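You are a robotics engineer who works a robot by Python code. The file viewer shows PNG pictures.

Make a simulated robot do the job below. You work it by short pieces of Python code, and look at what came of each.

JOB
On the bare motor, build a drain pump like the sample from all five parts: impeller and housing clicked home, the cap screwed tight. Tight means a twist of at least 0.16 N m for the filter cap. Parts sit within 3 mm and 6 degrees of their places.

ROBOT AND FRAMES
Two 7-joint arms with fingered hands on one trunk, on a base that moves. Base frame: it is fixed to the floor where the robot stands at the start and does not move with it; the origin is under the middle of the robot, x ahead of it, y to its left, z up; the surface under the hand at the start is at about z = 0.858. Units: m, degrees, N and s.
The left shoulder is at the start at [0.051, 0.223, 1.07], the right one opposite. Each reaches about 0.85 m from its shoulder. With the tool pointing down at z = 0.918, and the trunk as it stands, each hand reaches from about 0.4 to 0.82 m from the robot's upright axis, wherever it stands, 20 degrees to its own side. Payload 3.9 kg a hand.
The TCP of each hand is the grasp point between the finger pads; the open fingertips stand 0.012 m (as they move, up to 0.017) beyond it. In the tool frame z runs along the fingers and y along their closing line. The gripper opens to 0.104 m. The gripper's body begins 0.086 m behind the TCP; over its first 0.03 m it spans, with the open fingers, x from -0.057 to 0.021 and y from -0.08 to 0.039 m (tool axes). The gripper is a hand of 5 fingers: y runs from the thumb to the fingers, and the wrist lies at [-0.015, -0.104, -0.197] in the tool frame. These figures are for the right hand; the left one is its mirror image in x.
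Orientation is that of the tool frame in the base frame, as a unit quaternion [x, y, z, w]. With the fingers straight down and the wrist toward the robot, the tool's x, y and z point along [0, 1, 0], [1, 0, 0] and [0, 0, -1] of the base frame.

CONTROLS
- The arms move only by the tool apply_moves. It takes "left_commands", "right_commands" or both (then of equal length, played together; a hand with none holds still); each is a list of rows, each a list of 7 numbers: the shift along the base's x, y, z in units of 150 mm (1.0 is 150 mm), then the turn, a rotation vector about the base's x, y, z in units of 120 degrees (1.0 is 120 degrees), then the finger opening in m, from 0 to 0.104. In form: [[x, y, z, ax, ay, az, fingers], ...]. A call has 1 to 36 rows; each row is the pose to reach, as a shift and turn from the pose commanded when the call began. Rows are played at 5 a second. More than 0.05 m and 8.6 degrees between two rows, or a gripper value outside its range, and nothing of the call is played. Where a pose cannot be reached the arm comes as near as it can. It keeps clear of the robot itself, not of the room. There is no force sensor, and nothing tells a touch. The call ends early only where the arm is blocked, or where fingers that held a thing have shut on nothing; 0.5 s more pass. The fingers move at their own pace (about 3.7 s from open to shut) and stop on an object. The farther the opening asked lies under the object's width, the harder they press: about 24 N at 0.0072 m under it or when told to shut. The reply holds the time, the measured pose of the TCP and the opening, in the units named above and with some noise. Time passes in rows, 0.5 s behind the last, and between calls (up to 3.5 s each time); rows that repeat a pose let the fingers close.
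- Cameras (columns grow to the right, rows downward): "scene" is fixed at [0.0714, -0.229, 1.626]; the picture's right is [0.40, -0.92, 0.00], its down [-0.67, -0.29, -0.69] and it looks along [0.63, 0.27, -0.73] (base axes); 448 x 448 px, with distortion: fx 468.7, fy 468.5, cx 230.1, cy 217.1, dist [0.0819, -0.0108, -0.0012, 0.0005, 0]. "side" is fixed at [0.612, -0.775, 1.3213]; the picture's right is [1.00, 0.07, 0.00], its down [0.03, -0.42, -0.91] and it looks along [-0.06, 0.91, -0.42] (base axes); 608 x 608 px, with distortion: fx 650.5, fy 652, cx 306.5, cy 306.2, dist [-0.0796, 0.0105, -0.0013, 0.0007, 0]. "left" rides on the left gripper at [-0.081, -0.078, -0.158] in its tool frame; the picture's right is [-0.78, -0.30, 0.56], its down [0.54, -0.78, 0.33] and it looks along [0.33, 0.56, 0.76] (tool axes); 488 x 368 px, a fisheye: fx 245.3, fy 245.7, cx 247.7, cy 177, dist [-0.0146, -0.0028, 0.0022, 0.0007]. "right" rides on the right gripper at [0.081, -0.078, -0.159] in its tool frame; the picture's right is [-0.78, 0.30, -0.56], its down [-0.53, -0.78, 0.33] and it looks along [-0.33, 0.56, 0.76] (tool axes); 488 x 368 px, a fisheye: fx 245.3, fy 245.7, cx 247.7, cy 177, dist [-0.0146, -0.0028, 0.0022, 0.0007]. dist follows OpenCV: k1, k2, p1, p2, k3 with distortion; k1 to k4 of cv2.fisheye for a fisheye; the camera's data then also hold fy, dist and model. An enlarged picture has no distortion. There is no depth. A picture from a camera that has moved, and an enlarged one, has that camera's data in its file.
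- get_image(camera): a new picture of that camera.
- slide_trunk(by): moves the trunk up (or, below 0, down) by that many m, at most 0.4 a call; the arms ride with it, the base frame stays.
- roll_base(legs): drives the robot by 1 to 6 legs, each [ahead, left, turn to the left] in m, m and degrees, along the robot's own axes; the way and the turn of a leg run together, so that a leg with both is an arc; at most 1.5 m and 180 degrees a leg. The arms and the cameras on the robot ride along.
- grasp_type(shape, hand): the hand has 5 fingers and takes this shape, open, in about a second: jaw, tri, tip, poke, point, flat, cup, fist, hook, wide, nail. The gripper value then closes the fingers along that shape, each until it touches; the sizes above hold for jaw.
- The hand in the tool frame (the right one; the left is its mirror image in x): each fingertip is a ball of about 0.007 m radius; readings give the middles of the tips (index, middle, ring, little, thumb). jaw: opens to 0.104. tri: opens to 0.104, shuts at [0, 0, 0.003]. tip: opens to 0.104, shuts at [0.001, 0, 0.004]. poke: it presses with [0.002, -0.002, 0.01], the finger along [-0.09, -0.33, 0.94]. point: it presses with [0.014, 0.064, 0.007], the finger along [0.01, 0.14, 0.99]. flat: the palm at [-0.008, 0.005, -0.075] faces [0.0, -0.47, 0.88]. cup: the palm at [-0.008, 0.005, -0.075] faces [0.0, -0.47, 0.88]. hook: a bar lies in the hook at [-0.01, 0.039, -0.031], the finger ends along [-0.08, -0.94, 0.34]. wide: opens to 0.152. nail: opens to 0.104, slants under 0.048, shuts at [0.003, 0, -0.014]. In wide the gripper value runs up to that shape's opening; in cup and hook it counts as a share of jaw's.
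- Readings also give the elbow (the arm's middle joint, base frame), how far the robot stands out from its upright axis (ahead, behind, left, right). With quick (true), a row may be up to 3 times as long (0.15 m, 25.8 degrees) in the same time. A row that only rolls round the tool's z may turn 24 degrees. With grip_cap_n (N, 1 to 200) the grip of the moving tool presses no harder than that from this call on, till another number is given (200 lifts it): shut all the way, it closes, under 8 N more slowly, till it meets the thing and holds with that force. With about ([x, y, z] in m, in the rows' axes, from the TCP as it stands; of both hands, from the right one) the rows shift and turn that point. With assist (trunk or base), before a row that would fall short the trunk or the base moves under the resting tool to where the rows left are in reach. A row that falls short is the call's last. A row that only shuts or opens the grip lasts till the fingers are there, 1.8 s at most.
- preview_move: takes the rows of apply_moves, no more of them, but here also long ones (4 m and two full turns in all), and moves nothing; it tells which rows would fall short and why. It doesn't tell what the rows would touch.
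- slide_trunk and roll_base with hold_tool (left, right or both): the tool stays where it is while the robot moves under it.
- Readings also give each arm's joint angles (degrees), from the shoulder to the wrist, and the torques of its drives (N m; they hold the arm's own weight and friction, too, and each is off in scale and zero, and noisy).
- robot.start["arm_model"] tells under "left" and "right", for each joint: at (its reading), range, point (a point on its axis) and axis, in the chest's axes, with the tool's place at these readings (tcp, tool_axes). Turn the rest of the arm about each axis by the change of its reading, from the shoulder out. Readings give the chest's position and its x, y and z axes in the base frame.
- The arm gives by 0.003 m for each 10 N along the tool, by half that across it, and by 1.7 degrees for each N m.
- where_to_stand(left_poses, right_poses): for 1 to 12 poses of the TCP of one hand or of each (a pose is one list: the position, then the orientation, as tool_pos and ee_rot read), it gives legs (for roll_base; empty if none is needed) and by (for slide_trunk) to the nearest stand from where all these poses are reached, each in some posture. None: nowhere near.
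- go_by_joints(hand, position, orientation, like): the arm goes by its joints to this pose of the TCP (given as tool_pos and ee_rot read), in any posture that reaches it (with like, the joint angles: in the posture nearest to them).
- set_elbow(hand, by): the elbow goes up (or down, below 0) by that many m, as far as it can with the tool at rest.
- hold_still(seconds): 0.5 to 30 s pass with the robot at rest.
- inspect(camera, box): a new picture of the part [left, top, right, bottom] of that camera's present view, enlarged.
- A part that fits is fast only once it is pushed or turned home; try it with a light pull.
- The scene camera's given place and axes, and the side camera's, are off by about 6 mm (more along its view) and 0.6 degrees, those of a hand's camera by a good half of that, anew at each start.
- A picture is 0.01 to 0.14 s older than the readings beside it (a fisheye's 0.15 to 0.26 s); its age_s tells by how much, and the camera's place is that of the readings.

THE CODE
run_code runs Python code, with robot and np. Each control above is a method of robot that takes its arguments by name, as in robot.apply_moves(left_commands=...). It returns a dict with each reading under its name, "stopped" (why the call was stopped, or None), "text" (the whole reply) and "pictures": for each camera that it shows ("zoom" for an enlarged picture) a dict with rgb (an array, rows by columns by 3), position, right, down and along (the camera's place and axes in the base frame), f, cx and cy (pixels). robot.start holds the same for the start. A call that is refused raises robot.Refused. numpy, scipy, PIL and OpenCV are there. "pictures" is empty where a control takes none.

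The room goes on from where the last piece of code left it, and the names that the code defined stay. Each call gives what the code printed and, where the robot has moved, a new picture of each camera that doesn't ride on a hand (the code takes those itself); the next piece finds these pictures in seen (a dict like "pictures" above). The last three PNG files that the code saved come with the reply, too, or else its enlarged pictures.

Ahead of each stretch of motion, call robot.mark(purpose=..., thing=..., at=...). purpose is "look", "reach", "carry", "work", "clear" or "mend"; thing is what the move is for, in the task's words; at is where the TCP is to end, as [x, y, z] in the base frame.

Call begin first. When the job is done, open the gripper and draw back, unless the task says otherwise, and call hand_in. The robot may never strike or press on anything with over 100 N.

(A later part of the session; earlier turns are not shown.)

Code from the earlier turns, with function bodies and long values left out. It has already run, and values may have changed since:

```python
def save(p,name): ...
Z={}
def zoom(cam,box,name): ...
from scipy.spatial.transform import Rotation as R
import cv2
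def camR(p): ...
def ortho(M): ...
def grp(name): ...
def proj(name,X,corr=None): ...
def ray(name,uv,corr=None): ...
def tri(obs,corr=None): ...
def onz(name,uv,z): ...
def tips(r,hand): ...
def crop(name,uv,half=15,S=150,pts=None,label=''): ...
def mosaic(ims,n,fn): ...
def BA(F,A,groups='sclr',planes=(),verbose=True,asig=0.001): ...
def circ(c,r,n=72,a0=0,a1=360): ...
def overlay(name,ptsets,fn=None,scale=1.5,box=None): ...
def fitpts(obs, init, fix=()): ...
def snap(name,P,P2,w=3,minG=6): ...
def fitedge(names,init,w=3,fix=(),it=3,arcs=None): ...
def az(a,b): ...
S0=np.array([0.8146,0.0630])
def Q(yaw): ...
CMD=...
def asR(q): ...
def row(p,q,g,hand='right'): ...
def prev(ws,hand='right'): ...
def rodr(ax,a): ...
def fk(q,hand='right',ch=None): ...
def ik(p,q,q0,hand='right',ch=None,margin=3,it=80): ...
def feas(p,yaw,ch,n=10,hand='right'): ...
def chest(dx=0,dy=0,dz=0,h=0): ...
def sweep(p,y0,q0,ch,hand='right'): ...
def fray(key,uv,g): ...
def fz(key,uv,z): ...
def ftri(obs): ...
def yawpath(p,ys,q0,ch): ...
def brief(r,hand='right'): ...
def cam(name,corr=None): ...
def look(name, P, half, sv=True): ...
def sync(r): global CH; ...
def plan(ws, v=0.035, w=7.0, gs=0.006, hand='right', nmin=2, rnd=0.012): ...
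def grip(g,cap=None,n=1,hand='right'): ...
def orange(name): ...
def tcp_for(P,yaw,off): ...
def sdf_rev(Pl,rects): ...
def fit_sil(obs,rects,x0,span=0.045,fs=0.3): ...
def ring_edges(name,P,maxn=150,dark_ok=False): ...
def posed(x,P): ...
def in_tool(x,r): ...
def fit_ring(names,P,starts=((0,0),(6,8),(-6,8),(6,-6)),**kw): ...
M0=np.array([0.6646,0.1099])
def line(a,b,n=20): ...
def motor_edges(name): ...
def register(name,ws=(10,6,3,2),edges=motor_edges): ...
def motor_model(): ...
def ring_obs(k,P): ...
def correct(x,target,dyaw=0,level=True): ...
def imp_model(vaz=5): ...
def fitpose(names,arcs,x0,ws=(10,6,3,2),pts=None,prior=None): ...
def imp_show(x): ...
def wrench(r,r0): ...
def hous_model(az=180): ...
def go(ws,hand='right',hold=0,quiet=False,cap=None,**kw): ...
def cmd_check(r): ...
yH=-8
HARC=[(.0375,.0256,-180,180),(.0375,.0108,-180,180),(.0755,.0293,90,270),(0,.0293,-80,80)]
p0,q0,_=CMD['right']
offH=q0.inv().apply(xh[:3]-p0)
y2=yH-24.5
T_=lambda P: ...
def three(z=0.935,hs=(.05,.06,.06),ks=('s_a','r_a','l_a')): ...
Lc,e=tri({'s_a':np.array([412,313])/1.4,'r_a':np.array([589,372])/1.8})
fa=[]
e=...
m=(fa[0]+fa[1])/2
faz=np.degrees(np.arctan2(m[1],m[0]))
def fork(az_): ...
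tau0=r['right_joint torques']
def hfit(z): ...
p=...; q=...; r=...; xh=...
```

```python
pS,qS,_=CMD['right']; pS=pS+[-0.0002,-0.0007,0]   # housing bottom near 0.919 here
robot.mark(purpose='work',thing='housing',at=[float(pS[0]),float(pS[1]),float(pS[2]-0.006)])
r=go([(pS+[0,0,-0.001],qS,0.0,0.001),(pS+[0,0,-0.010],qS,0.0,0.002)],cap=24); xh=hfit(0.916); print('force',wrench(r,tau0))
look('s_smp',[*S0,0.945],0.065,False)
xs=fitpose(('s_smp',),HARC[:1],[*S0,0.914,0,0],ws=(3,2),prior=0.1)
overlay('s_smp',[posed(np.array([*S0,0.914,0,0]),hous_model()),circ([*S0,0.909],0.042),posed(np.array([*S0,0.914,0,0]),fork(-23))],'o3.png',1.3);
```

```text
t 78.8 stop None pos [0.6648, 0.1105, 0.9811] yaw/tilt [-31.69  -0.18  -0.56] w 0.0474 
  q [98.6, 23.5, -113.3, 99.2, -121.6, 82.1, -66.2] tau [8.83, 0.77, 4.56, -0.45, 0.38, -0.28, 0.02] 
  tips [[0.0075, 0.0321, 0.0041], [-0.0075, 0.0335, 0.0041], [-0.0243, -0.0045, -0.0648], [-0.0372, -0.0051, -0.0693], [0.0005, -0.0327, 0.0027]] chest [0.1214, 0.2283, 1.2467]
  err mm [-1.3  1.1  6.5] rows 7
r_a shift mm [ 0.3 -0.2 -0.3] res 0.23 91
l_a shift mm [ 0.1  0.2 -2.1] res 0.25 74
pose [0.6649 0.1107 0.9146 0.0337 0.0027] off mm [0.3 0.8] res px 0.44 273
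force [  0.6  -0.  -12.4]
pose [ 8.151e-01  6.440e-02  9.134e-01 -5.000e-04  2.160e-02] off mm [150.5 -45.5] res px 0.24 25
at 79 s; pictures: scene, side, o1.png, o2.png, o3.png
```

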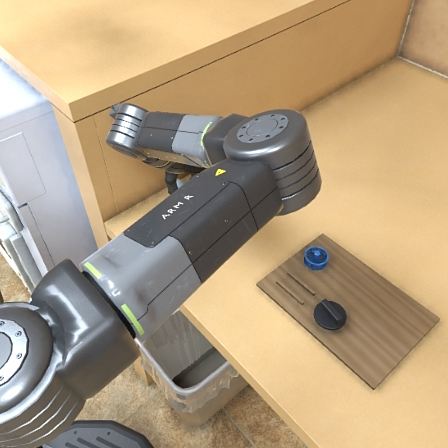

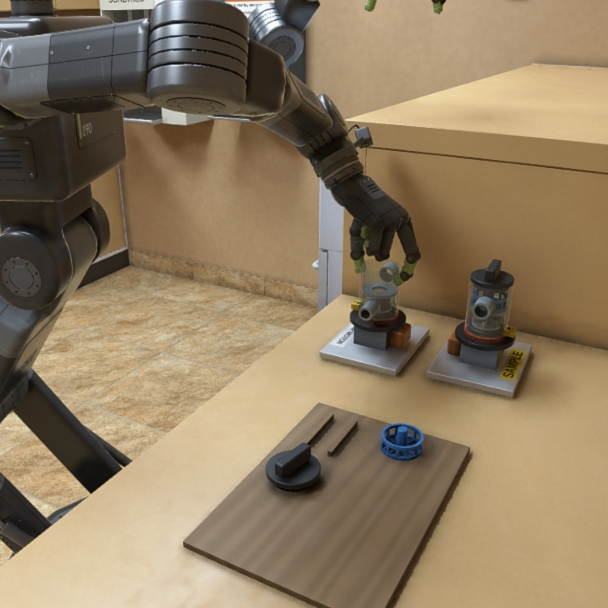

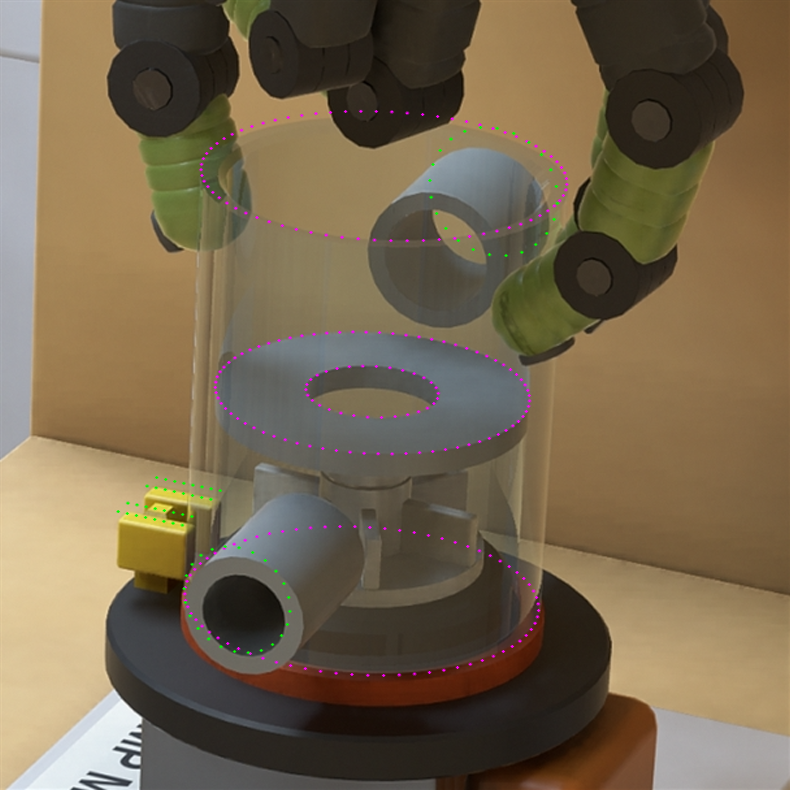

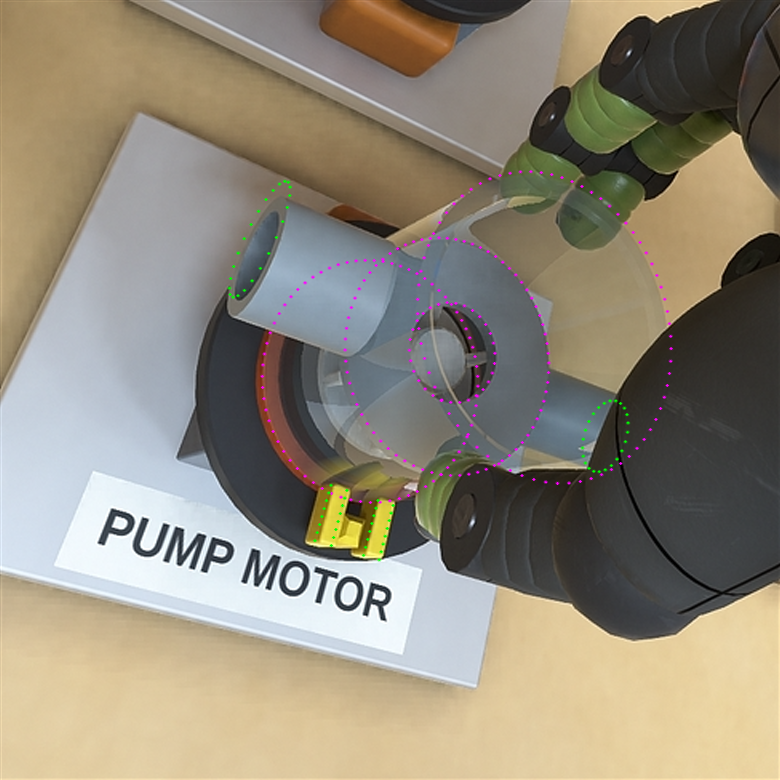

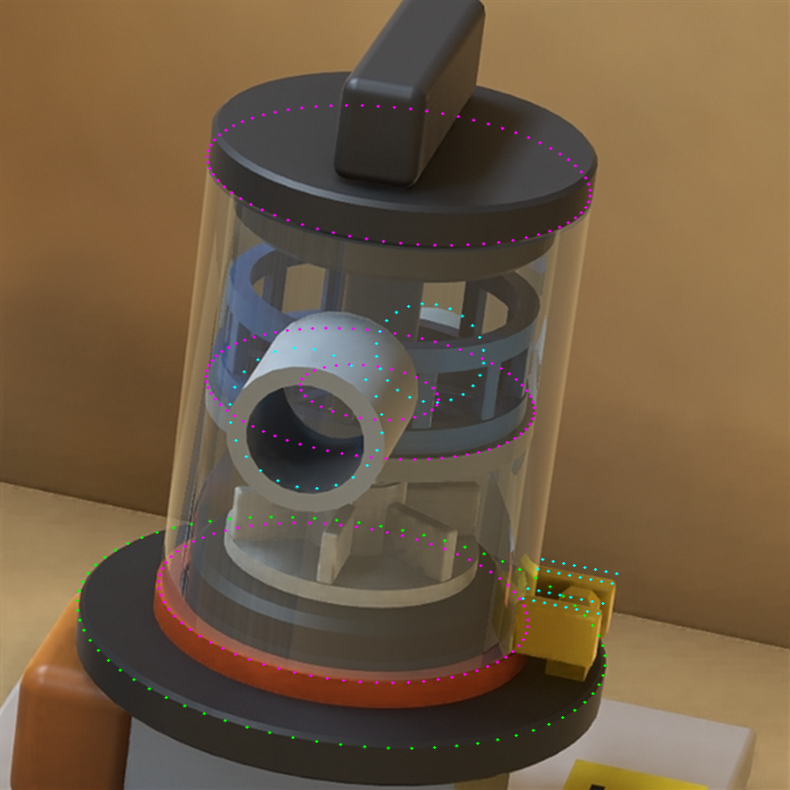

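```python
r=go([(pS+[0,0,-0.016],qS,0.0,0.002)]); xh=hfit(0.9143); print('force',wrench(r,tau0))
r=go([(pS+[0,0,0.0],qS,0.0,0.004)]); xh=hfit(0.9143); print('force',wrench(r,tau0))
```

```text
t 80.0 stop None pos [0.6643, 0.1104, 0.9788] yaw/tilt [-31.59  -0.32  -0.34] w 0.0475 
  q [98.4, 23.5, -113.3, 98.9, -121.9, 81.9, -66.1] tau [5.11, 0.12, 2.6, 0.98, 1.37, -0.61, 0.0] 
  tips [[0.0075, 0.0321, 0.0041], [-0.0105, 0.0313, 0.0033], [-0.0243, -0.0045, -0.0648], [-0.0372, -0.0051, -0.0693], [-0.0002, -0.0338, 0.0035]] chest [0.1199, 0.2279, 1.2459]
  err mm [-1.8  1.  10.2] rows 5
r_a shift mm [ 1.  -0.  -0.3] res 0.25 91
l_a shift mm [-0.2 -0.2 -1.4] res 0.33 72
pose [ 0.6649  0.1106  0.9146 -0.0346 -0.1501] off mm [0.3 0.7] res px 0.52 279
force [ -1.2   0.8 -18.8]
t 81.4 stop None pos [0.6636, 0.1099, 0.981] yaw/tilt [-31.43   0.49  -0.54] w 0.0468 
  q [99.0, 23.8, -113.1, 99.7, -120.8, 82.5, -66.7] tau [17.1, 1.79, 8.91, -0.1, -0.14, 1.15, 0.07] 
  tips [[0.0075, 0.0321, 0.0041], [-0.0089, 0.0327, 0.0037], [-0.0243, -0.0045, -0.0648], [-0.0372, -0.0051, -0.0693], [0.0013, -0.0333, 0.0029]] chest [0.1251, 0.2289, 1.246]
  err mm [-2.5  0.5 -3.6] rows 6
r_a shift mm [ 0.5  2.  -0.8] res 0.24 95
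l_a shift mm [ 0.9  0.  -0.2] res 0.22 75
pose [ 0.665   0.1106  0.9146  0.0339 -0.052 ] off mm [0.4 0.7] res px 0.47 281
force [-6.7 -2.8  7.5]
at 81 s; pictures: scene, side, o1.png, o2.png
```

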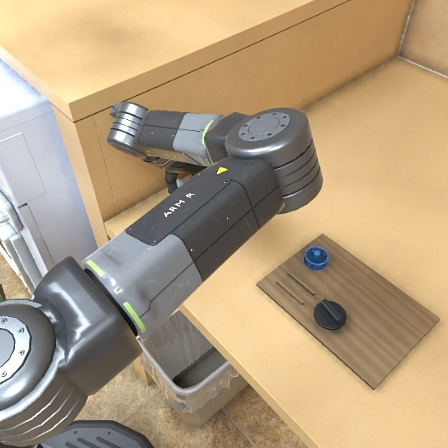

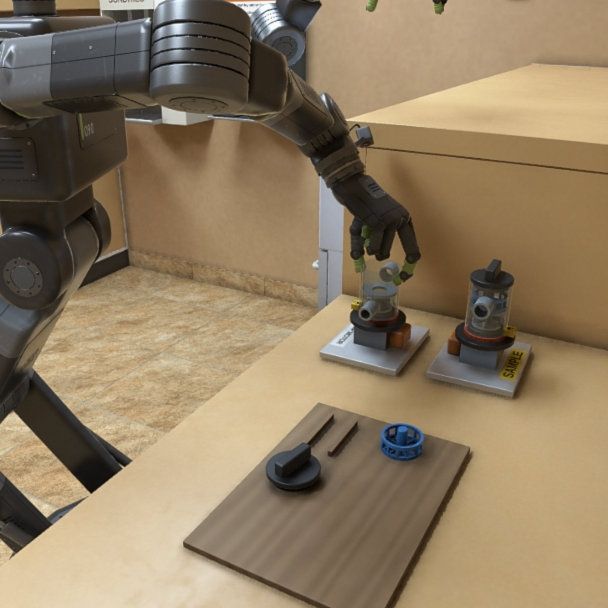

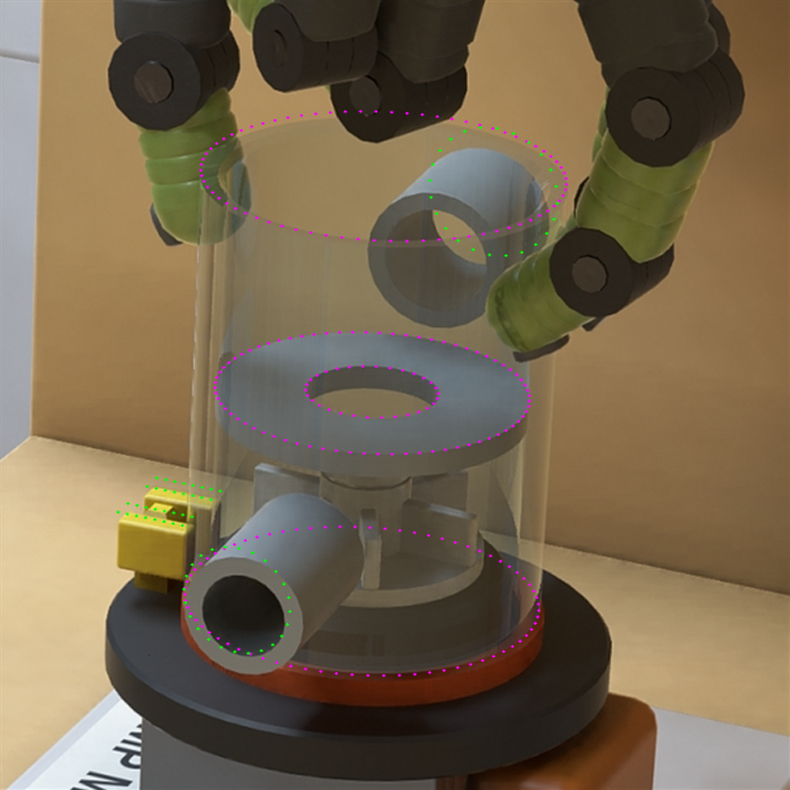

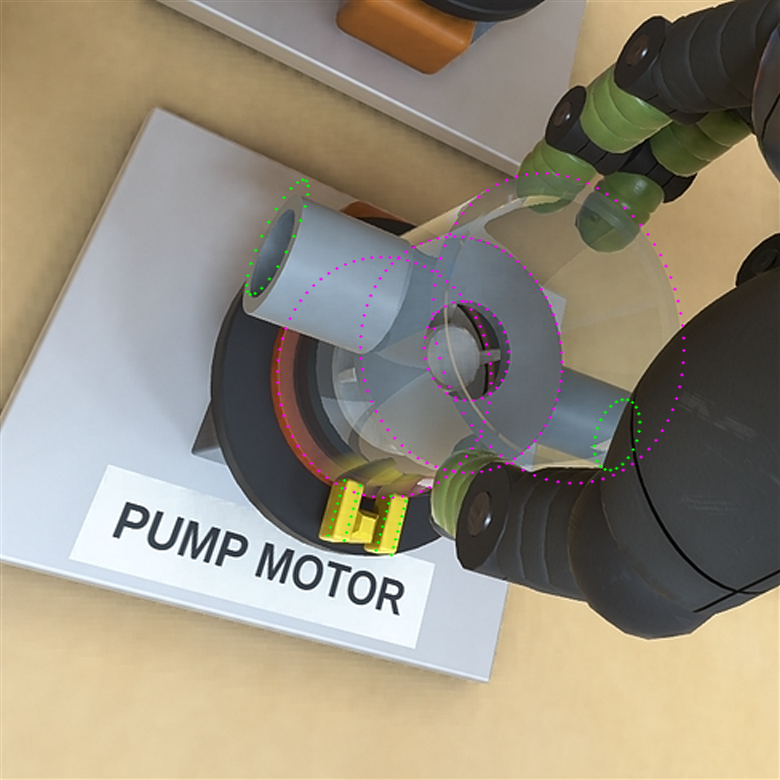

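```python
HC=np.array([0.6649,0.1105]); K0=np.array([0.6843,-0.1551])
robot.mark(purpose='clear',thing='housing',at=[0.668,0.08,1.035])
p0,q0,_=CMD['right']; CMD['right'][2]=0.058
r=go([(p0+[-0.001,0,-0.003],q0,0.066),(p0+[-0.001,0,-0.002],q0,0.076),(p0+[-0.001,0,0.032],q0,0.08,0.012),([0.668,0.08,1.035],-28,0.085,0.02)],quiet=True,gs=0.004,cap=200)
robot.mark(purpose='reach',thing='filter basket',at=[0.6843,-0.1551,0.893])
r=robot.grasp_type(shape='tip',hand='right'); CMD['right'][2]=r['right_grip_width']
yK=-15
r=go([([0.675,0.0,1.02],-22,0.07),([*K0,0.945],yK,0.022),([*K0,0.912],yK,0.019,0.012)],gs=0.0058)
print(np.round(tips(r,'right'),4))
def bask_model(): return np.vstack([circ([0,0,0],.024,48),circ([0,0,.018],.024,48),circ([0,0,.027],.0055,16)])
look('s_a',[*K0,0.9],0.05,False); look('r_a',[*K0,0.89],0.05,False)
for k in('s_a','r_a'): overlay(k,[bask_model()+[*K0,0.866],tips(r,'right')],k+'.png',1.5)
```

```text
t 90.9 stop None pos [0.6824, -0.1552, 0.9114] yaw/tilt [-15.28  -0.3   -0.2 ] w 0.0168 
  q [95.4, 59.1, -122.4, 93.5, -130.4, 43.2, -105.3] tau [12.74, -0.06, 8.15, -0.41, -0.29, -0.21, 0.09] 
  tips [[-0.0003, 0.0165, 0.0042], [-0.009, -0.0037, -0.0474], [-0.0249, -0.0065, -0.0553], [-0.0356, -0.0081, -0.0619], [0.0006, -0.0185, 0.0027]] chest [0.1235, 0.2261, 1.246]
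  err mm [-1.9 -0.1 -0.6] rows 16
[[ 0.6983 -0.1599  0.9073]
 [ 0.6762 -0.1627  0.9588]
 [ 0.6693 -0.1773  0.9667]
 [ 0.6649 -0.1872  0.9733]
 [ 0.6647 -0.1498  0.9086]]
at 91 s; pictures: scene, side, s_a.png, r_a.png
```

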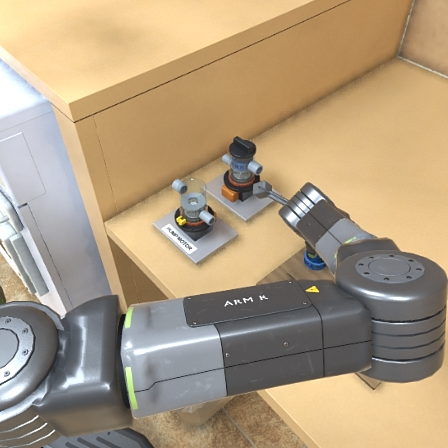

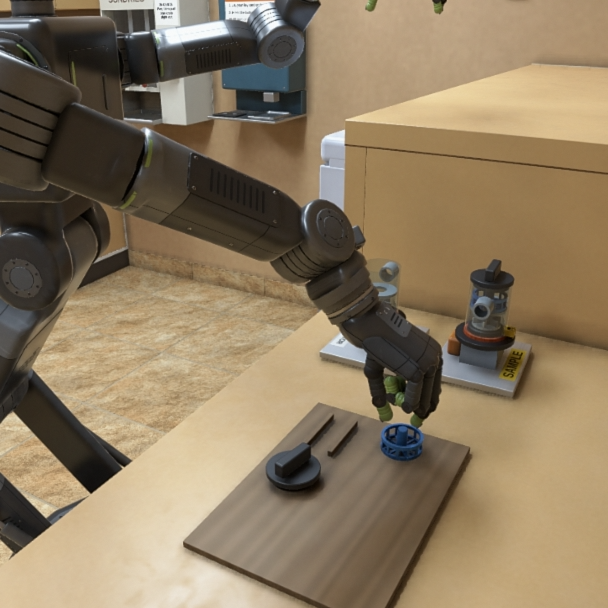

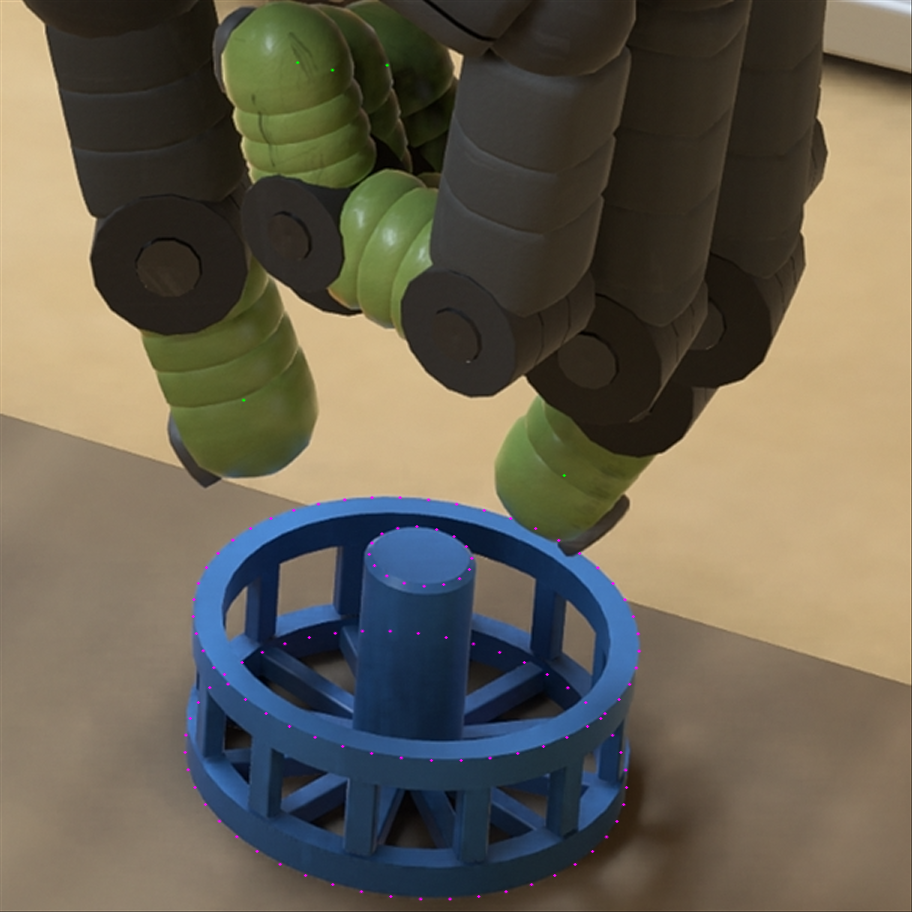

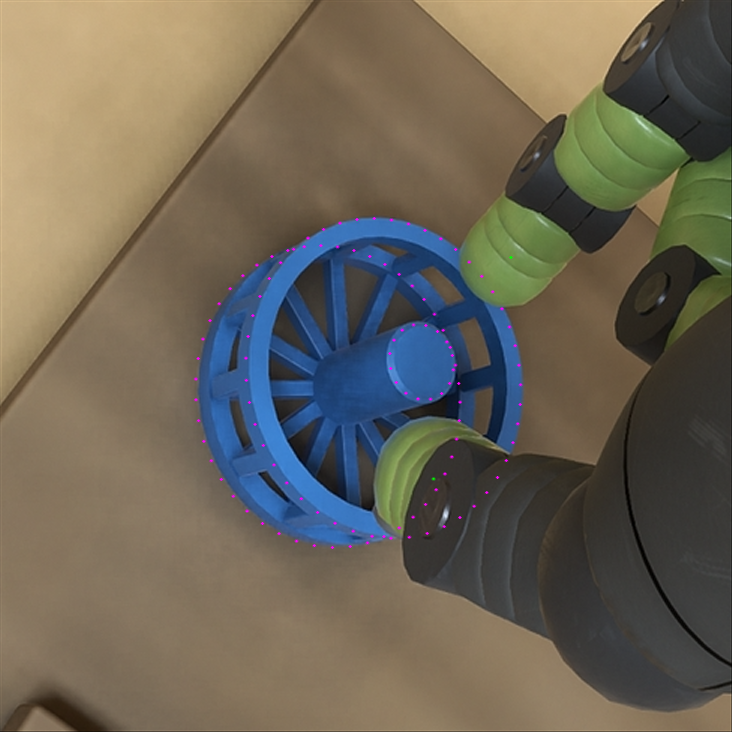

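```python
th,e1=tri({'s_a':np.array([246,405])/1.5,'r_a':np.array([433,478])/1.5}); ix,e2=tri({'s_a':np.array([558,480])/1.5,'r_a':np.array([503,264])/1.5})
mid=(th+ix)/2; print(th,e1,ix,e2,mid)
p0,q0,_=CMD['right']; d=np.array([*K0,0.8890])-mid; print(d)
assert np.linalg.norm(d[:2])<0.005
r=go([(p0+[d[0],d[1],-0.005],q0,0.019,0.005),(p0+d,q0,0.019,0.006)])
look('s_b',[*K0,0.89],0.045)
r=grip(0.0,cap=10,n=2)
pK=CMD['right'][0].copy()
r=go([(pK+[0,0,0.018],q0,0.0,0.005)])
look('s_a',[*K0,0.905],0.045,False); look('r_a',[*K0,0.90],0.05,False)
KARC=[(0,.0238,-80,80),(.018,.024,100,260),(.018,.0205,-70,70)]
xk=fitpose(('s_a','r_a'),KARC,[*K0,0.884,0,0],ws=(7,4,3,2))
for k in('s_a','r_a'): overlay(k,[posed(xk,bask_model())],k+'.png',1.3)
```

```text
[ 0.66496628 -0.15004739  0.9080825 ] [np.float64(0.1), np.float64(0.1)] [ 0.69754406 -0.15938474  0.90623081] [np.float64(0.2), np.float64(0.2)] [ 0.68125517 -0.15471606  0.90715665]
[ 0.00304483 -0.00038394 -0.01815665]
t 92.4 stop None pos [0.686, -0.1549, 0.8938] yaw/tilt [-15.28  -0.39  -0.13] w 0.0168 
  q [92.7, 57.6, -122.2, 91.1, -132.2, 41.3, -103.6] tau [11.0, 1.01, 7.21, -0.06, -0.34, -0.22, 0.14] 
  tips [[0.0001, 0.0163, 0.0041], [-0.009, -0.0037, -0.0474], [-0.0249, -0.0065, -0.0553], [-0.0356, -0.0081, -0.0619], [0.0001, -0.017, 0.0033]] chest [0.1232, 0.2263, 1.246]
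  err mm [-1.3  0.6 -0. ] rows 5
t 94.0 stop None pos [0.6865, -0.1544, 0.8931] yaw/tilt [-15.28  -0.3   -0.2 ] w 0.0059 
  q [92.6, 57.6, -122.2, 91.1, -132.3, 41.3, -103.5] tau [12.32, 0.49, 7.93, -0.7, -0.37, -0.21, 0.17] 
  tips [[0.0009, 0.0097, 0.0044], [-0.0087, -0.0039, -0.0538], [-0.0254, -0.0069, -0.0621], [-0.0359, -0.0079, -0.0684], [0.0006, -0.0123, 0.003]] chest [0.1235, 0.2261, 1.2459]
t 95.5 stop None pos [0.6863, -0.1546, 0.9109] yaw/tilt [-15.28  -0.39  -0.13] w 0.006 
  q [95.0, 58.7, -121.8, 92.7, -130.0, 43.1, -105.9] tau [12.55, -0.8, 8.02, -0.85, -0.38, -0.18, 0.15] 
  tips [[0.0009, 0.0097, 0.0044], [-0.0088, -0.0018, -0.0593], [-0.0251, -0.0052, -0.0665], [-0.0371, -0.0069, -0.0704], [0.0006, -0.0123, 0.003]] chest [0.1235, 0.2261, 1.2459]
  err mm [-1.   0.9 -0.9] rows 5
pose [ 0.684  -0.1554  0.8849  0.1051  1.8238] off mm [  19.4 -265.3] res px 0.41 152
at 95 s; pictures: scene, side, s_b.png, s_a.png, r_a.png
```

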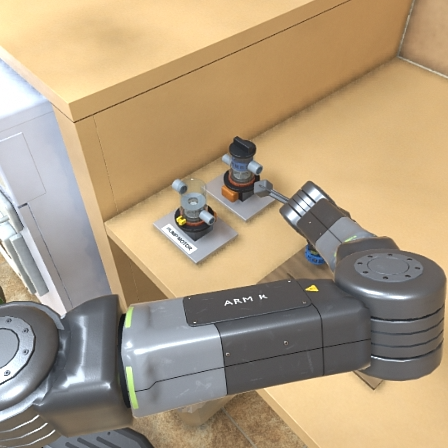

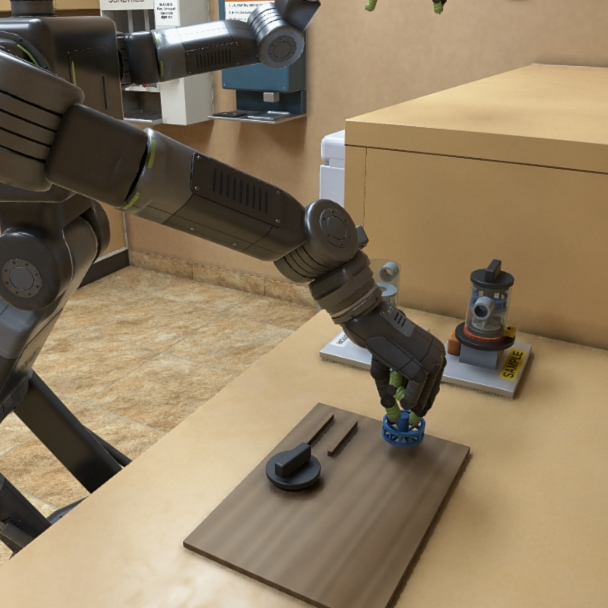

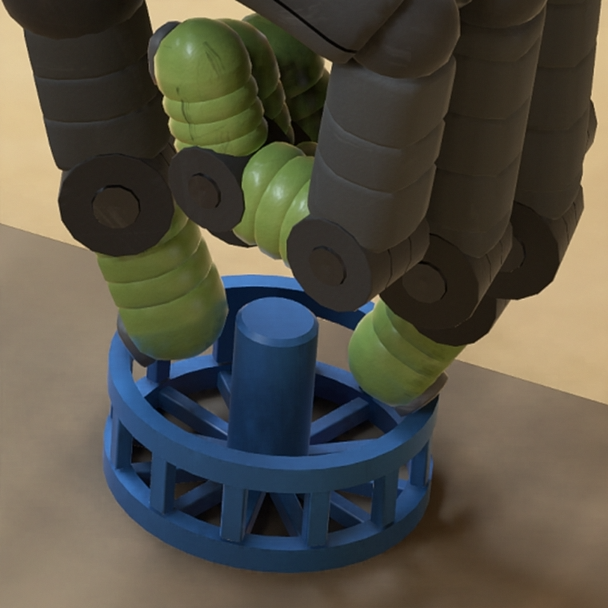

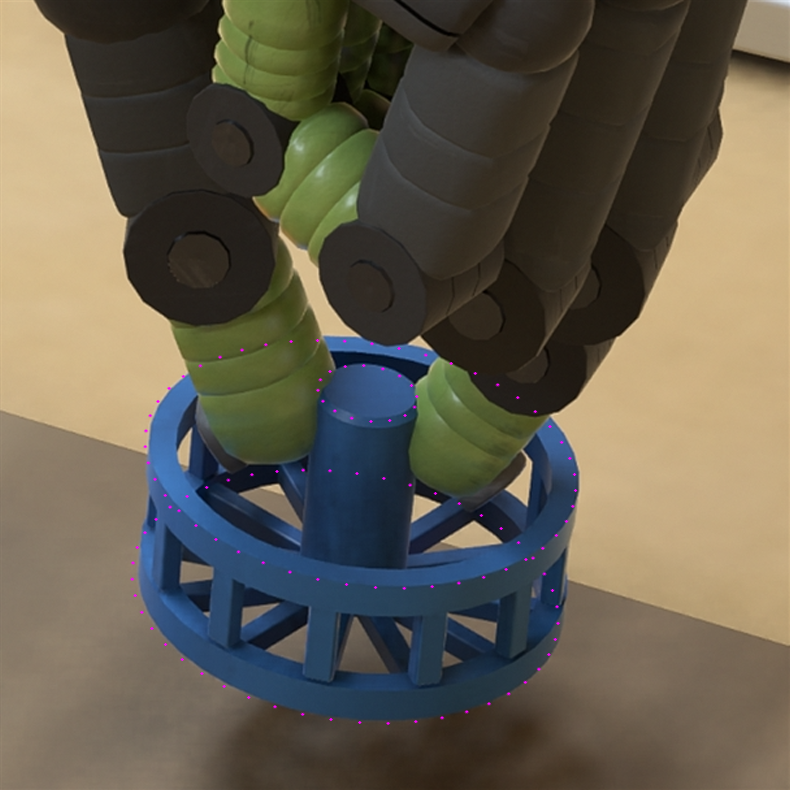

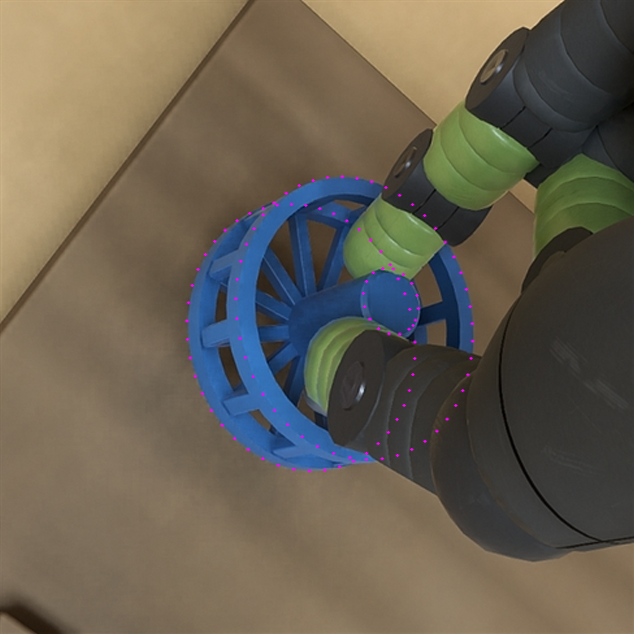

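```python
robot.mark(purpose='carry',thing='filter basket',at=[0.667,0.110,0.986])
p0,q0,_=CMD['right']; offK=q0.inv().apply(xk[:3]+[0.0005,0,0]-p0); T_=lambda P: tcp_for(P,-3,offK)
r=go([(p0+[0,0.012,0.025],yK,0.0,0.018),(T_([HC[0]+0.003,HC[1]-0.085,1.008]),-3,0.0,0.028),(T_([*HC,1.008]),-3,0.0,0.02),(T_([*HC,0.996]),-3,0.0,0.006)])
tau0=r['right_joint torques']
def top_edges(name):
    P,P2=motor_edges(name); c=cam(name)[0]; a=np.degrees(np.arctan2(c[1]-M0[1],c[0]-M0[0]))
    return P,P2
three(0.97,(.075,.095,.095))
xk=fitpose(('s_a','r_a','l_a'),KARC,[*HC,0.996,0,0],ws=(9,6,4,3,2))
XH=np.array([*HC,0.9146,0,0])
for k in('s_a','r_a','l_a'): overlay(k,[posed(xk,bask_model()),posed(XH,hous_model()),motor_model()],k+'.png',1.5)
```

```text
t 99.8 stop None pos [0.6652, 0.112, 1.0219] yaw/tilt [-3.32  0.   -0.16] w 0.0061 
  q [104.7, 32.7, -113.1, 105.8, -121.3, 65.6, -92.9] tau [14.21, 0.74, 8.08, -0.8, -0.66, -0.18, 0.11] 
  tips [[0.0009, 0.0097, 0.0044], [-0.0088, -0.0018, -0.0593], [-0.0251, -0.0052, -0.0665], [-0.0371, -0.0069, -0.0704], [0.0009, -0.0113, 0.0024]] chest [0.1232, 0.227, 1.2449]
  err mm [-2.5  1.  -1.1] rows 17
r_a shift mm [1.7 1.7 0.3] res 0.23 142
l_a shift mm [ 0.1  1.5 -0.2] res 0.19 102
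pose [0.6654 0.1136 0.9946 0.6392 1.1407] off mm [0.8 3.7] res px 0.44 266
at 100 s; pictures: scene, side, s_a.png, r_a.png, l_a.png
```

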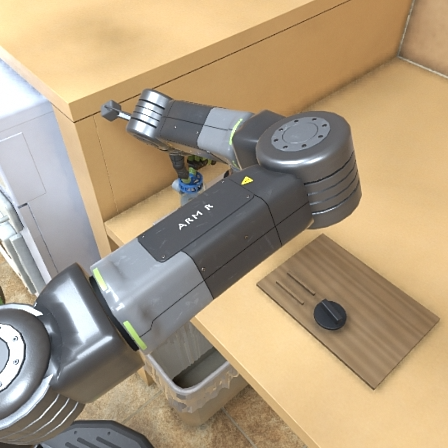

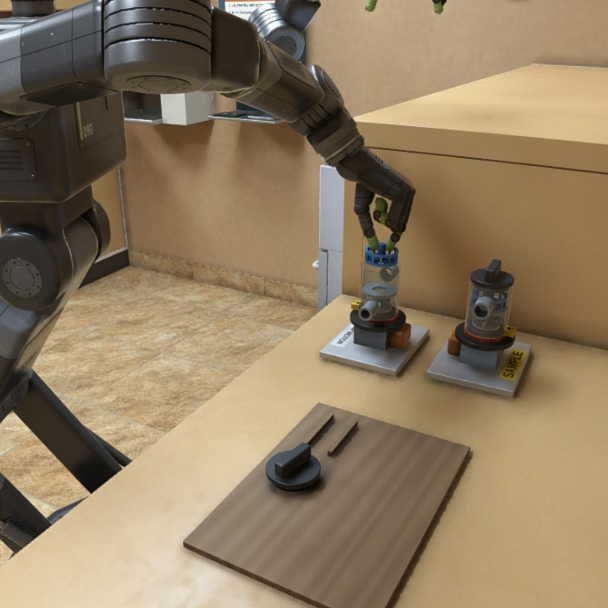

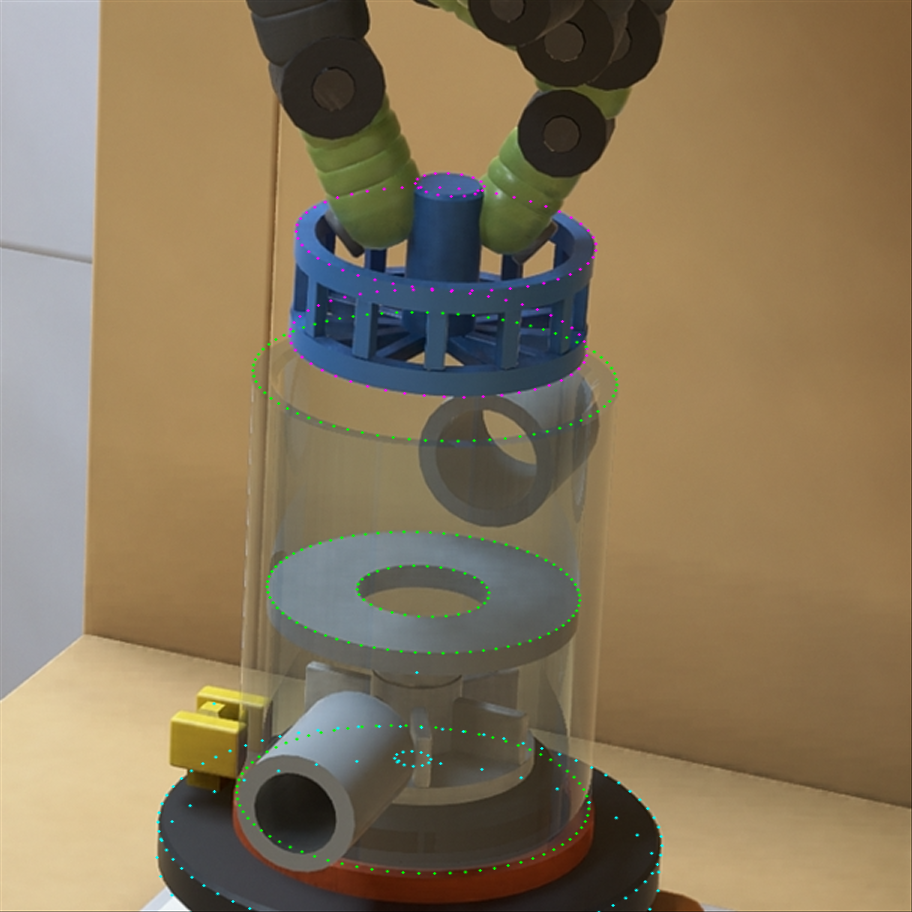

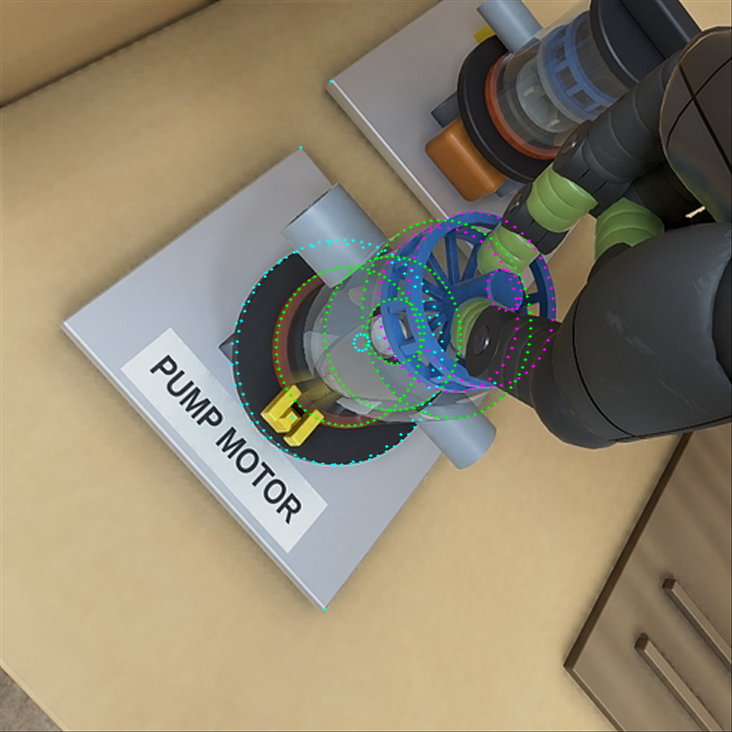

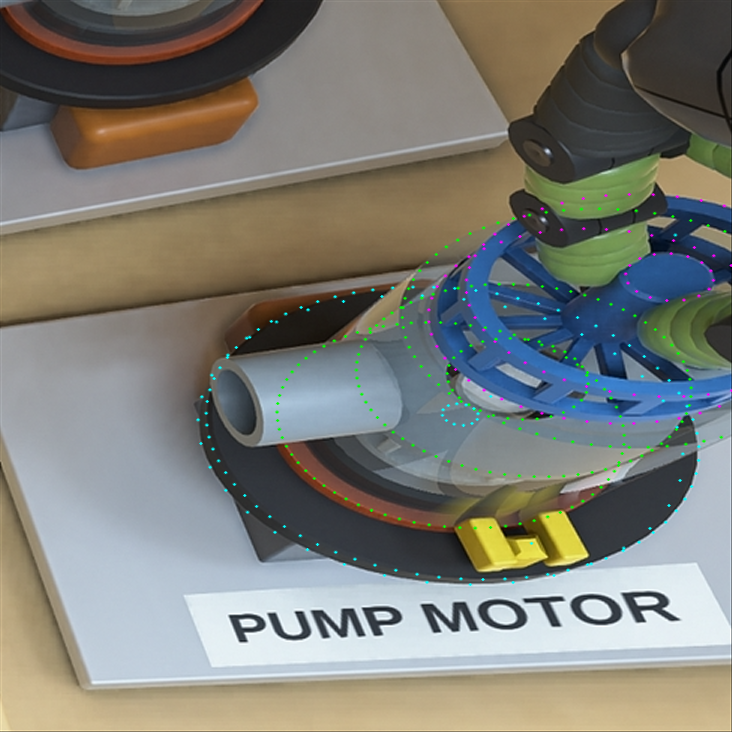

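```python
p,q=correct(xk,[HC[0],HC[1],0.9935])
r=go([(p,q,0.0,0.002),(p+[0,0,-0.009],q,0.0,0.003)]); print(wrench(r,tau0))
three(0.97,(.075,.095,.095))
xk=fitpose(('s_a','r_a','l_a'),KARC,[*HC,0.9845,0,0],ws=(7,4,3,2))
if abs(xk[2]-0.9845)<0.002 and np.abs(xk[3:]).max()<4:
    p,q=correct(xk,[*(HC+xk[:2])/2,0.9575],level=False)
    r=go([(p,q,0.0,0.006)]); print(wrench(r,tau0))
    three(0.97,(.06,.095,.095)); xk=fitpose(('s_a','r_a','l_a'),KARC,[*HC,0.9575,0,0],ws=(5,3,2))
for k in('s_a','r_a'): overlay(k,[posed(xk,bask_model()),posed(XH,hous_model())],k+'.png',1.4)
```

```text
t 101.5 stop None pos [0.6648, 0.1086, 1.0124] yaw/tilt [-3.08 -0.88 -0.59] w 0.0061 
  q [103.8, 33.1, -113.9, 106.7, -124.1, 65.3, -91.7] tau [13.33, 0.22, 7.39, -1.71, -0.64, 0.01, 0.2] 
  tips [[0.0009, 0.0097, 0.0044], [-0.0088, -0.0018, -0.0593], [-0.0251, -0.0052, -0.0665], [-0.0371, -0.0069, -0.0704], [0.0009, -0.0113, 0.0024]] chest [0.123, 0.2271, 1.2449]
  err mm [-1.8  0.4 -0.6] rows 6
[ 1.7 -0.1 -2.6]
r_a shift mm [0.8 0.4 1.7] res 0.23 138
l_a shift mm [ 0.   1.4 -0.3] res 0.2 106
pose [ 0.6657  0.1092  0.9863 -2.6405  0.1977] off mm [ 1.1 -0.7] res px 0.7 182
t 103.4 stop None pos [0.6639, 0.1093, 0.9848] yaw/tilt [-3.09 -1.44 -0.85] w 0.007 
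  q [100.5, 32.3, -115.2, 106.2, -128.8, 64.4, -88.8] tau [13.64, 0.89, 7.32, -0.76, -0.39, 0.4, 0.1] 
  tips [[0.0013, 0.0082, 0.0044], [-0.0088, -0.0018, -0.0593], [-0.0251, -0.0052, -0.0665], [-0.0371, -0.0069, -0.0704], [0.0013, -0.0109, 0.0032]] chest [0.1233, 0.2274, 1.2449]
  err mm [-2.4  0.4  0.7] rows 7
[-1.8 -2.  -0.1]
r_a shift mm [2.2 0.4 0.9] res 0.24 133
l_a shift mm [-0.3  1.2  0.1] res 0.23 105
pose [ 0.6641  0.1094  0.9576  0.2856 -1.3197] off mm [-0.5 -0.5] res px 0.7 130
at 103 s; pictures: scene, side, s_a.png, r_a.png
```

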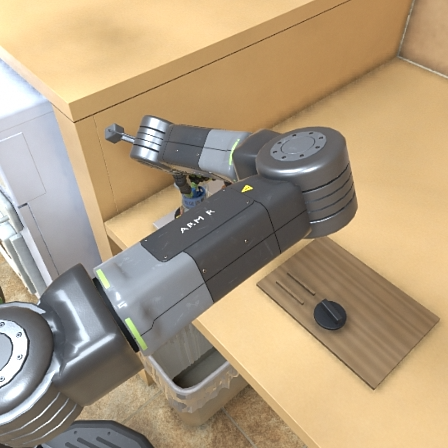

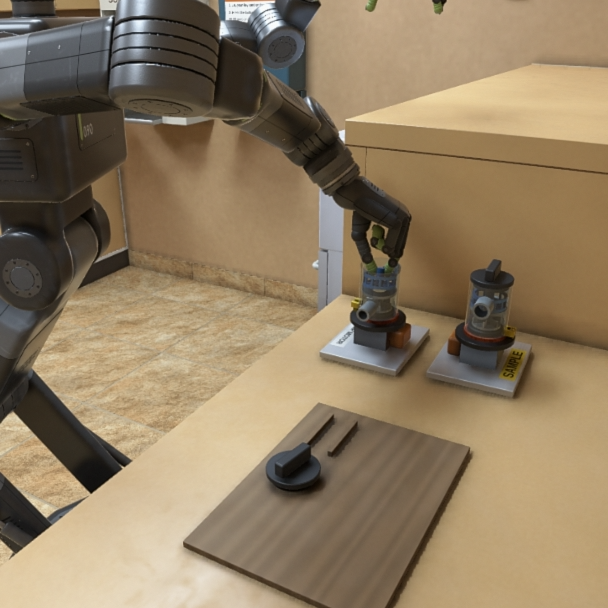

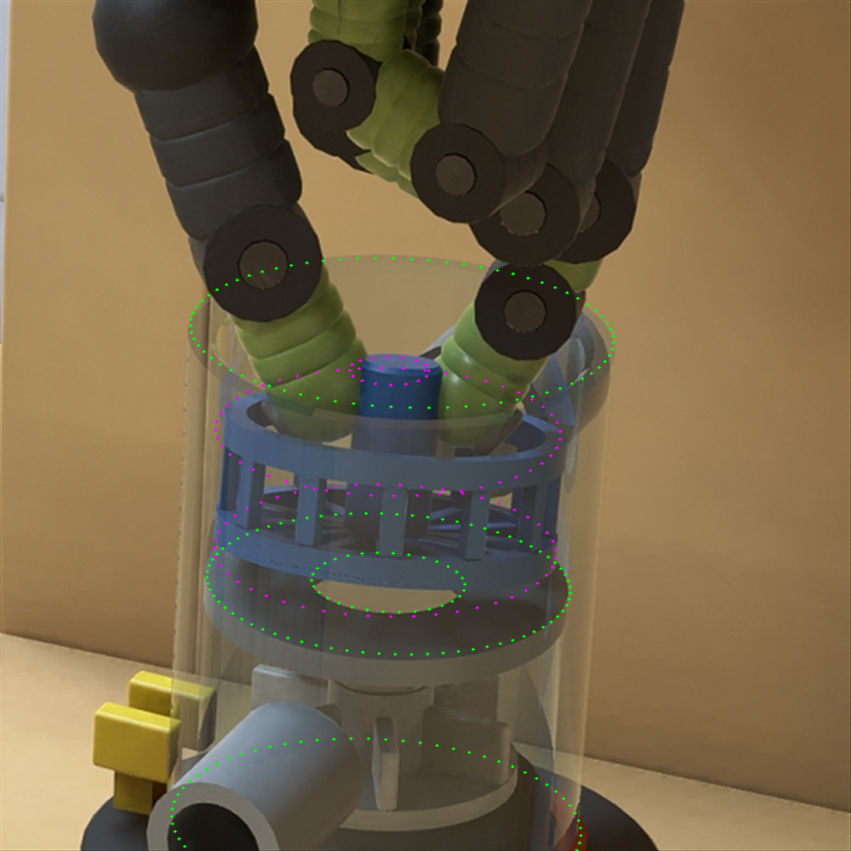

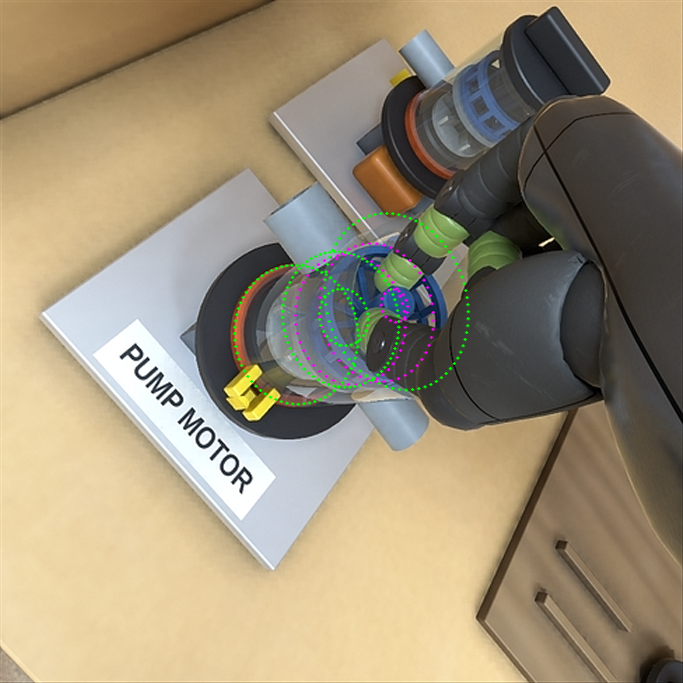

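```python
r=grip(0.016,cap=200)
three(0.955,(.065,.075,.075)); XK=np.array([*HC,0.9521,0,0])
for k in('s_a','r_a'): overlay(k,[posed(XK,bask_model()),posed(XH,hous_model()),posed(XH,fork(156))],k+'.png',1.5)
```

```text
t 104.8 stop None pos [0.665, 0.1084, 0.9849] yaw/tilt [-3.09 -1.59 -1.02] w 0.019 
  q [100.6, 32.4, -115.2, 106.2, -128.8, 64.5, -88.9] tau [13.26, 0.91, 7.59, -0.34, -0.21, -0.13, 0.07] 
  tips [[0.0013, 0.0117, 0.0032], [-0.0088, -0.0018, -0.0593], [-0.0251, -0.0052, -0.0665], [-0.0371, -0.0069, -0.0704], [0.0017, -0.014, 0.0015]] chest [0.123, 0.2269, 1.2449]
r_a shift mm [ 0.8  0.5 -1. ] res 0.26 119
l_a shift mm [ 0.1  1.5 -0.2] res 0.23 102
at 105 s; pictures: scene, side, s_a.png, r_a.png
```

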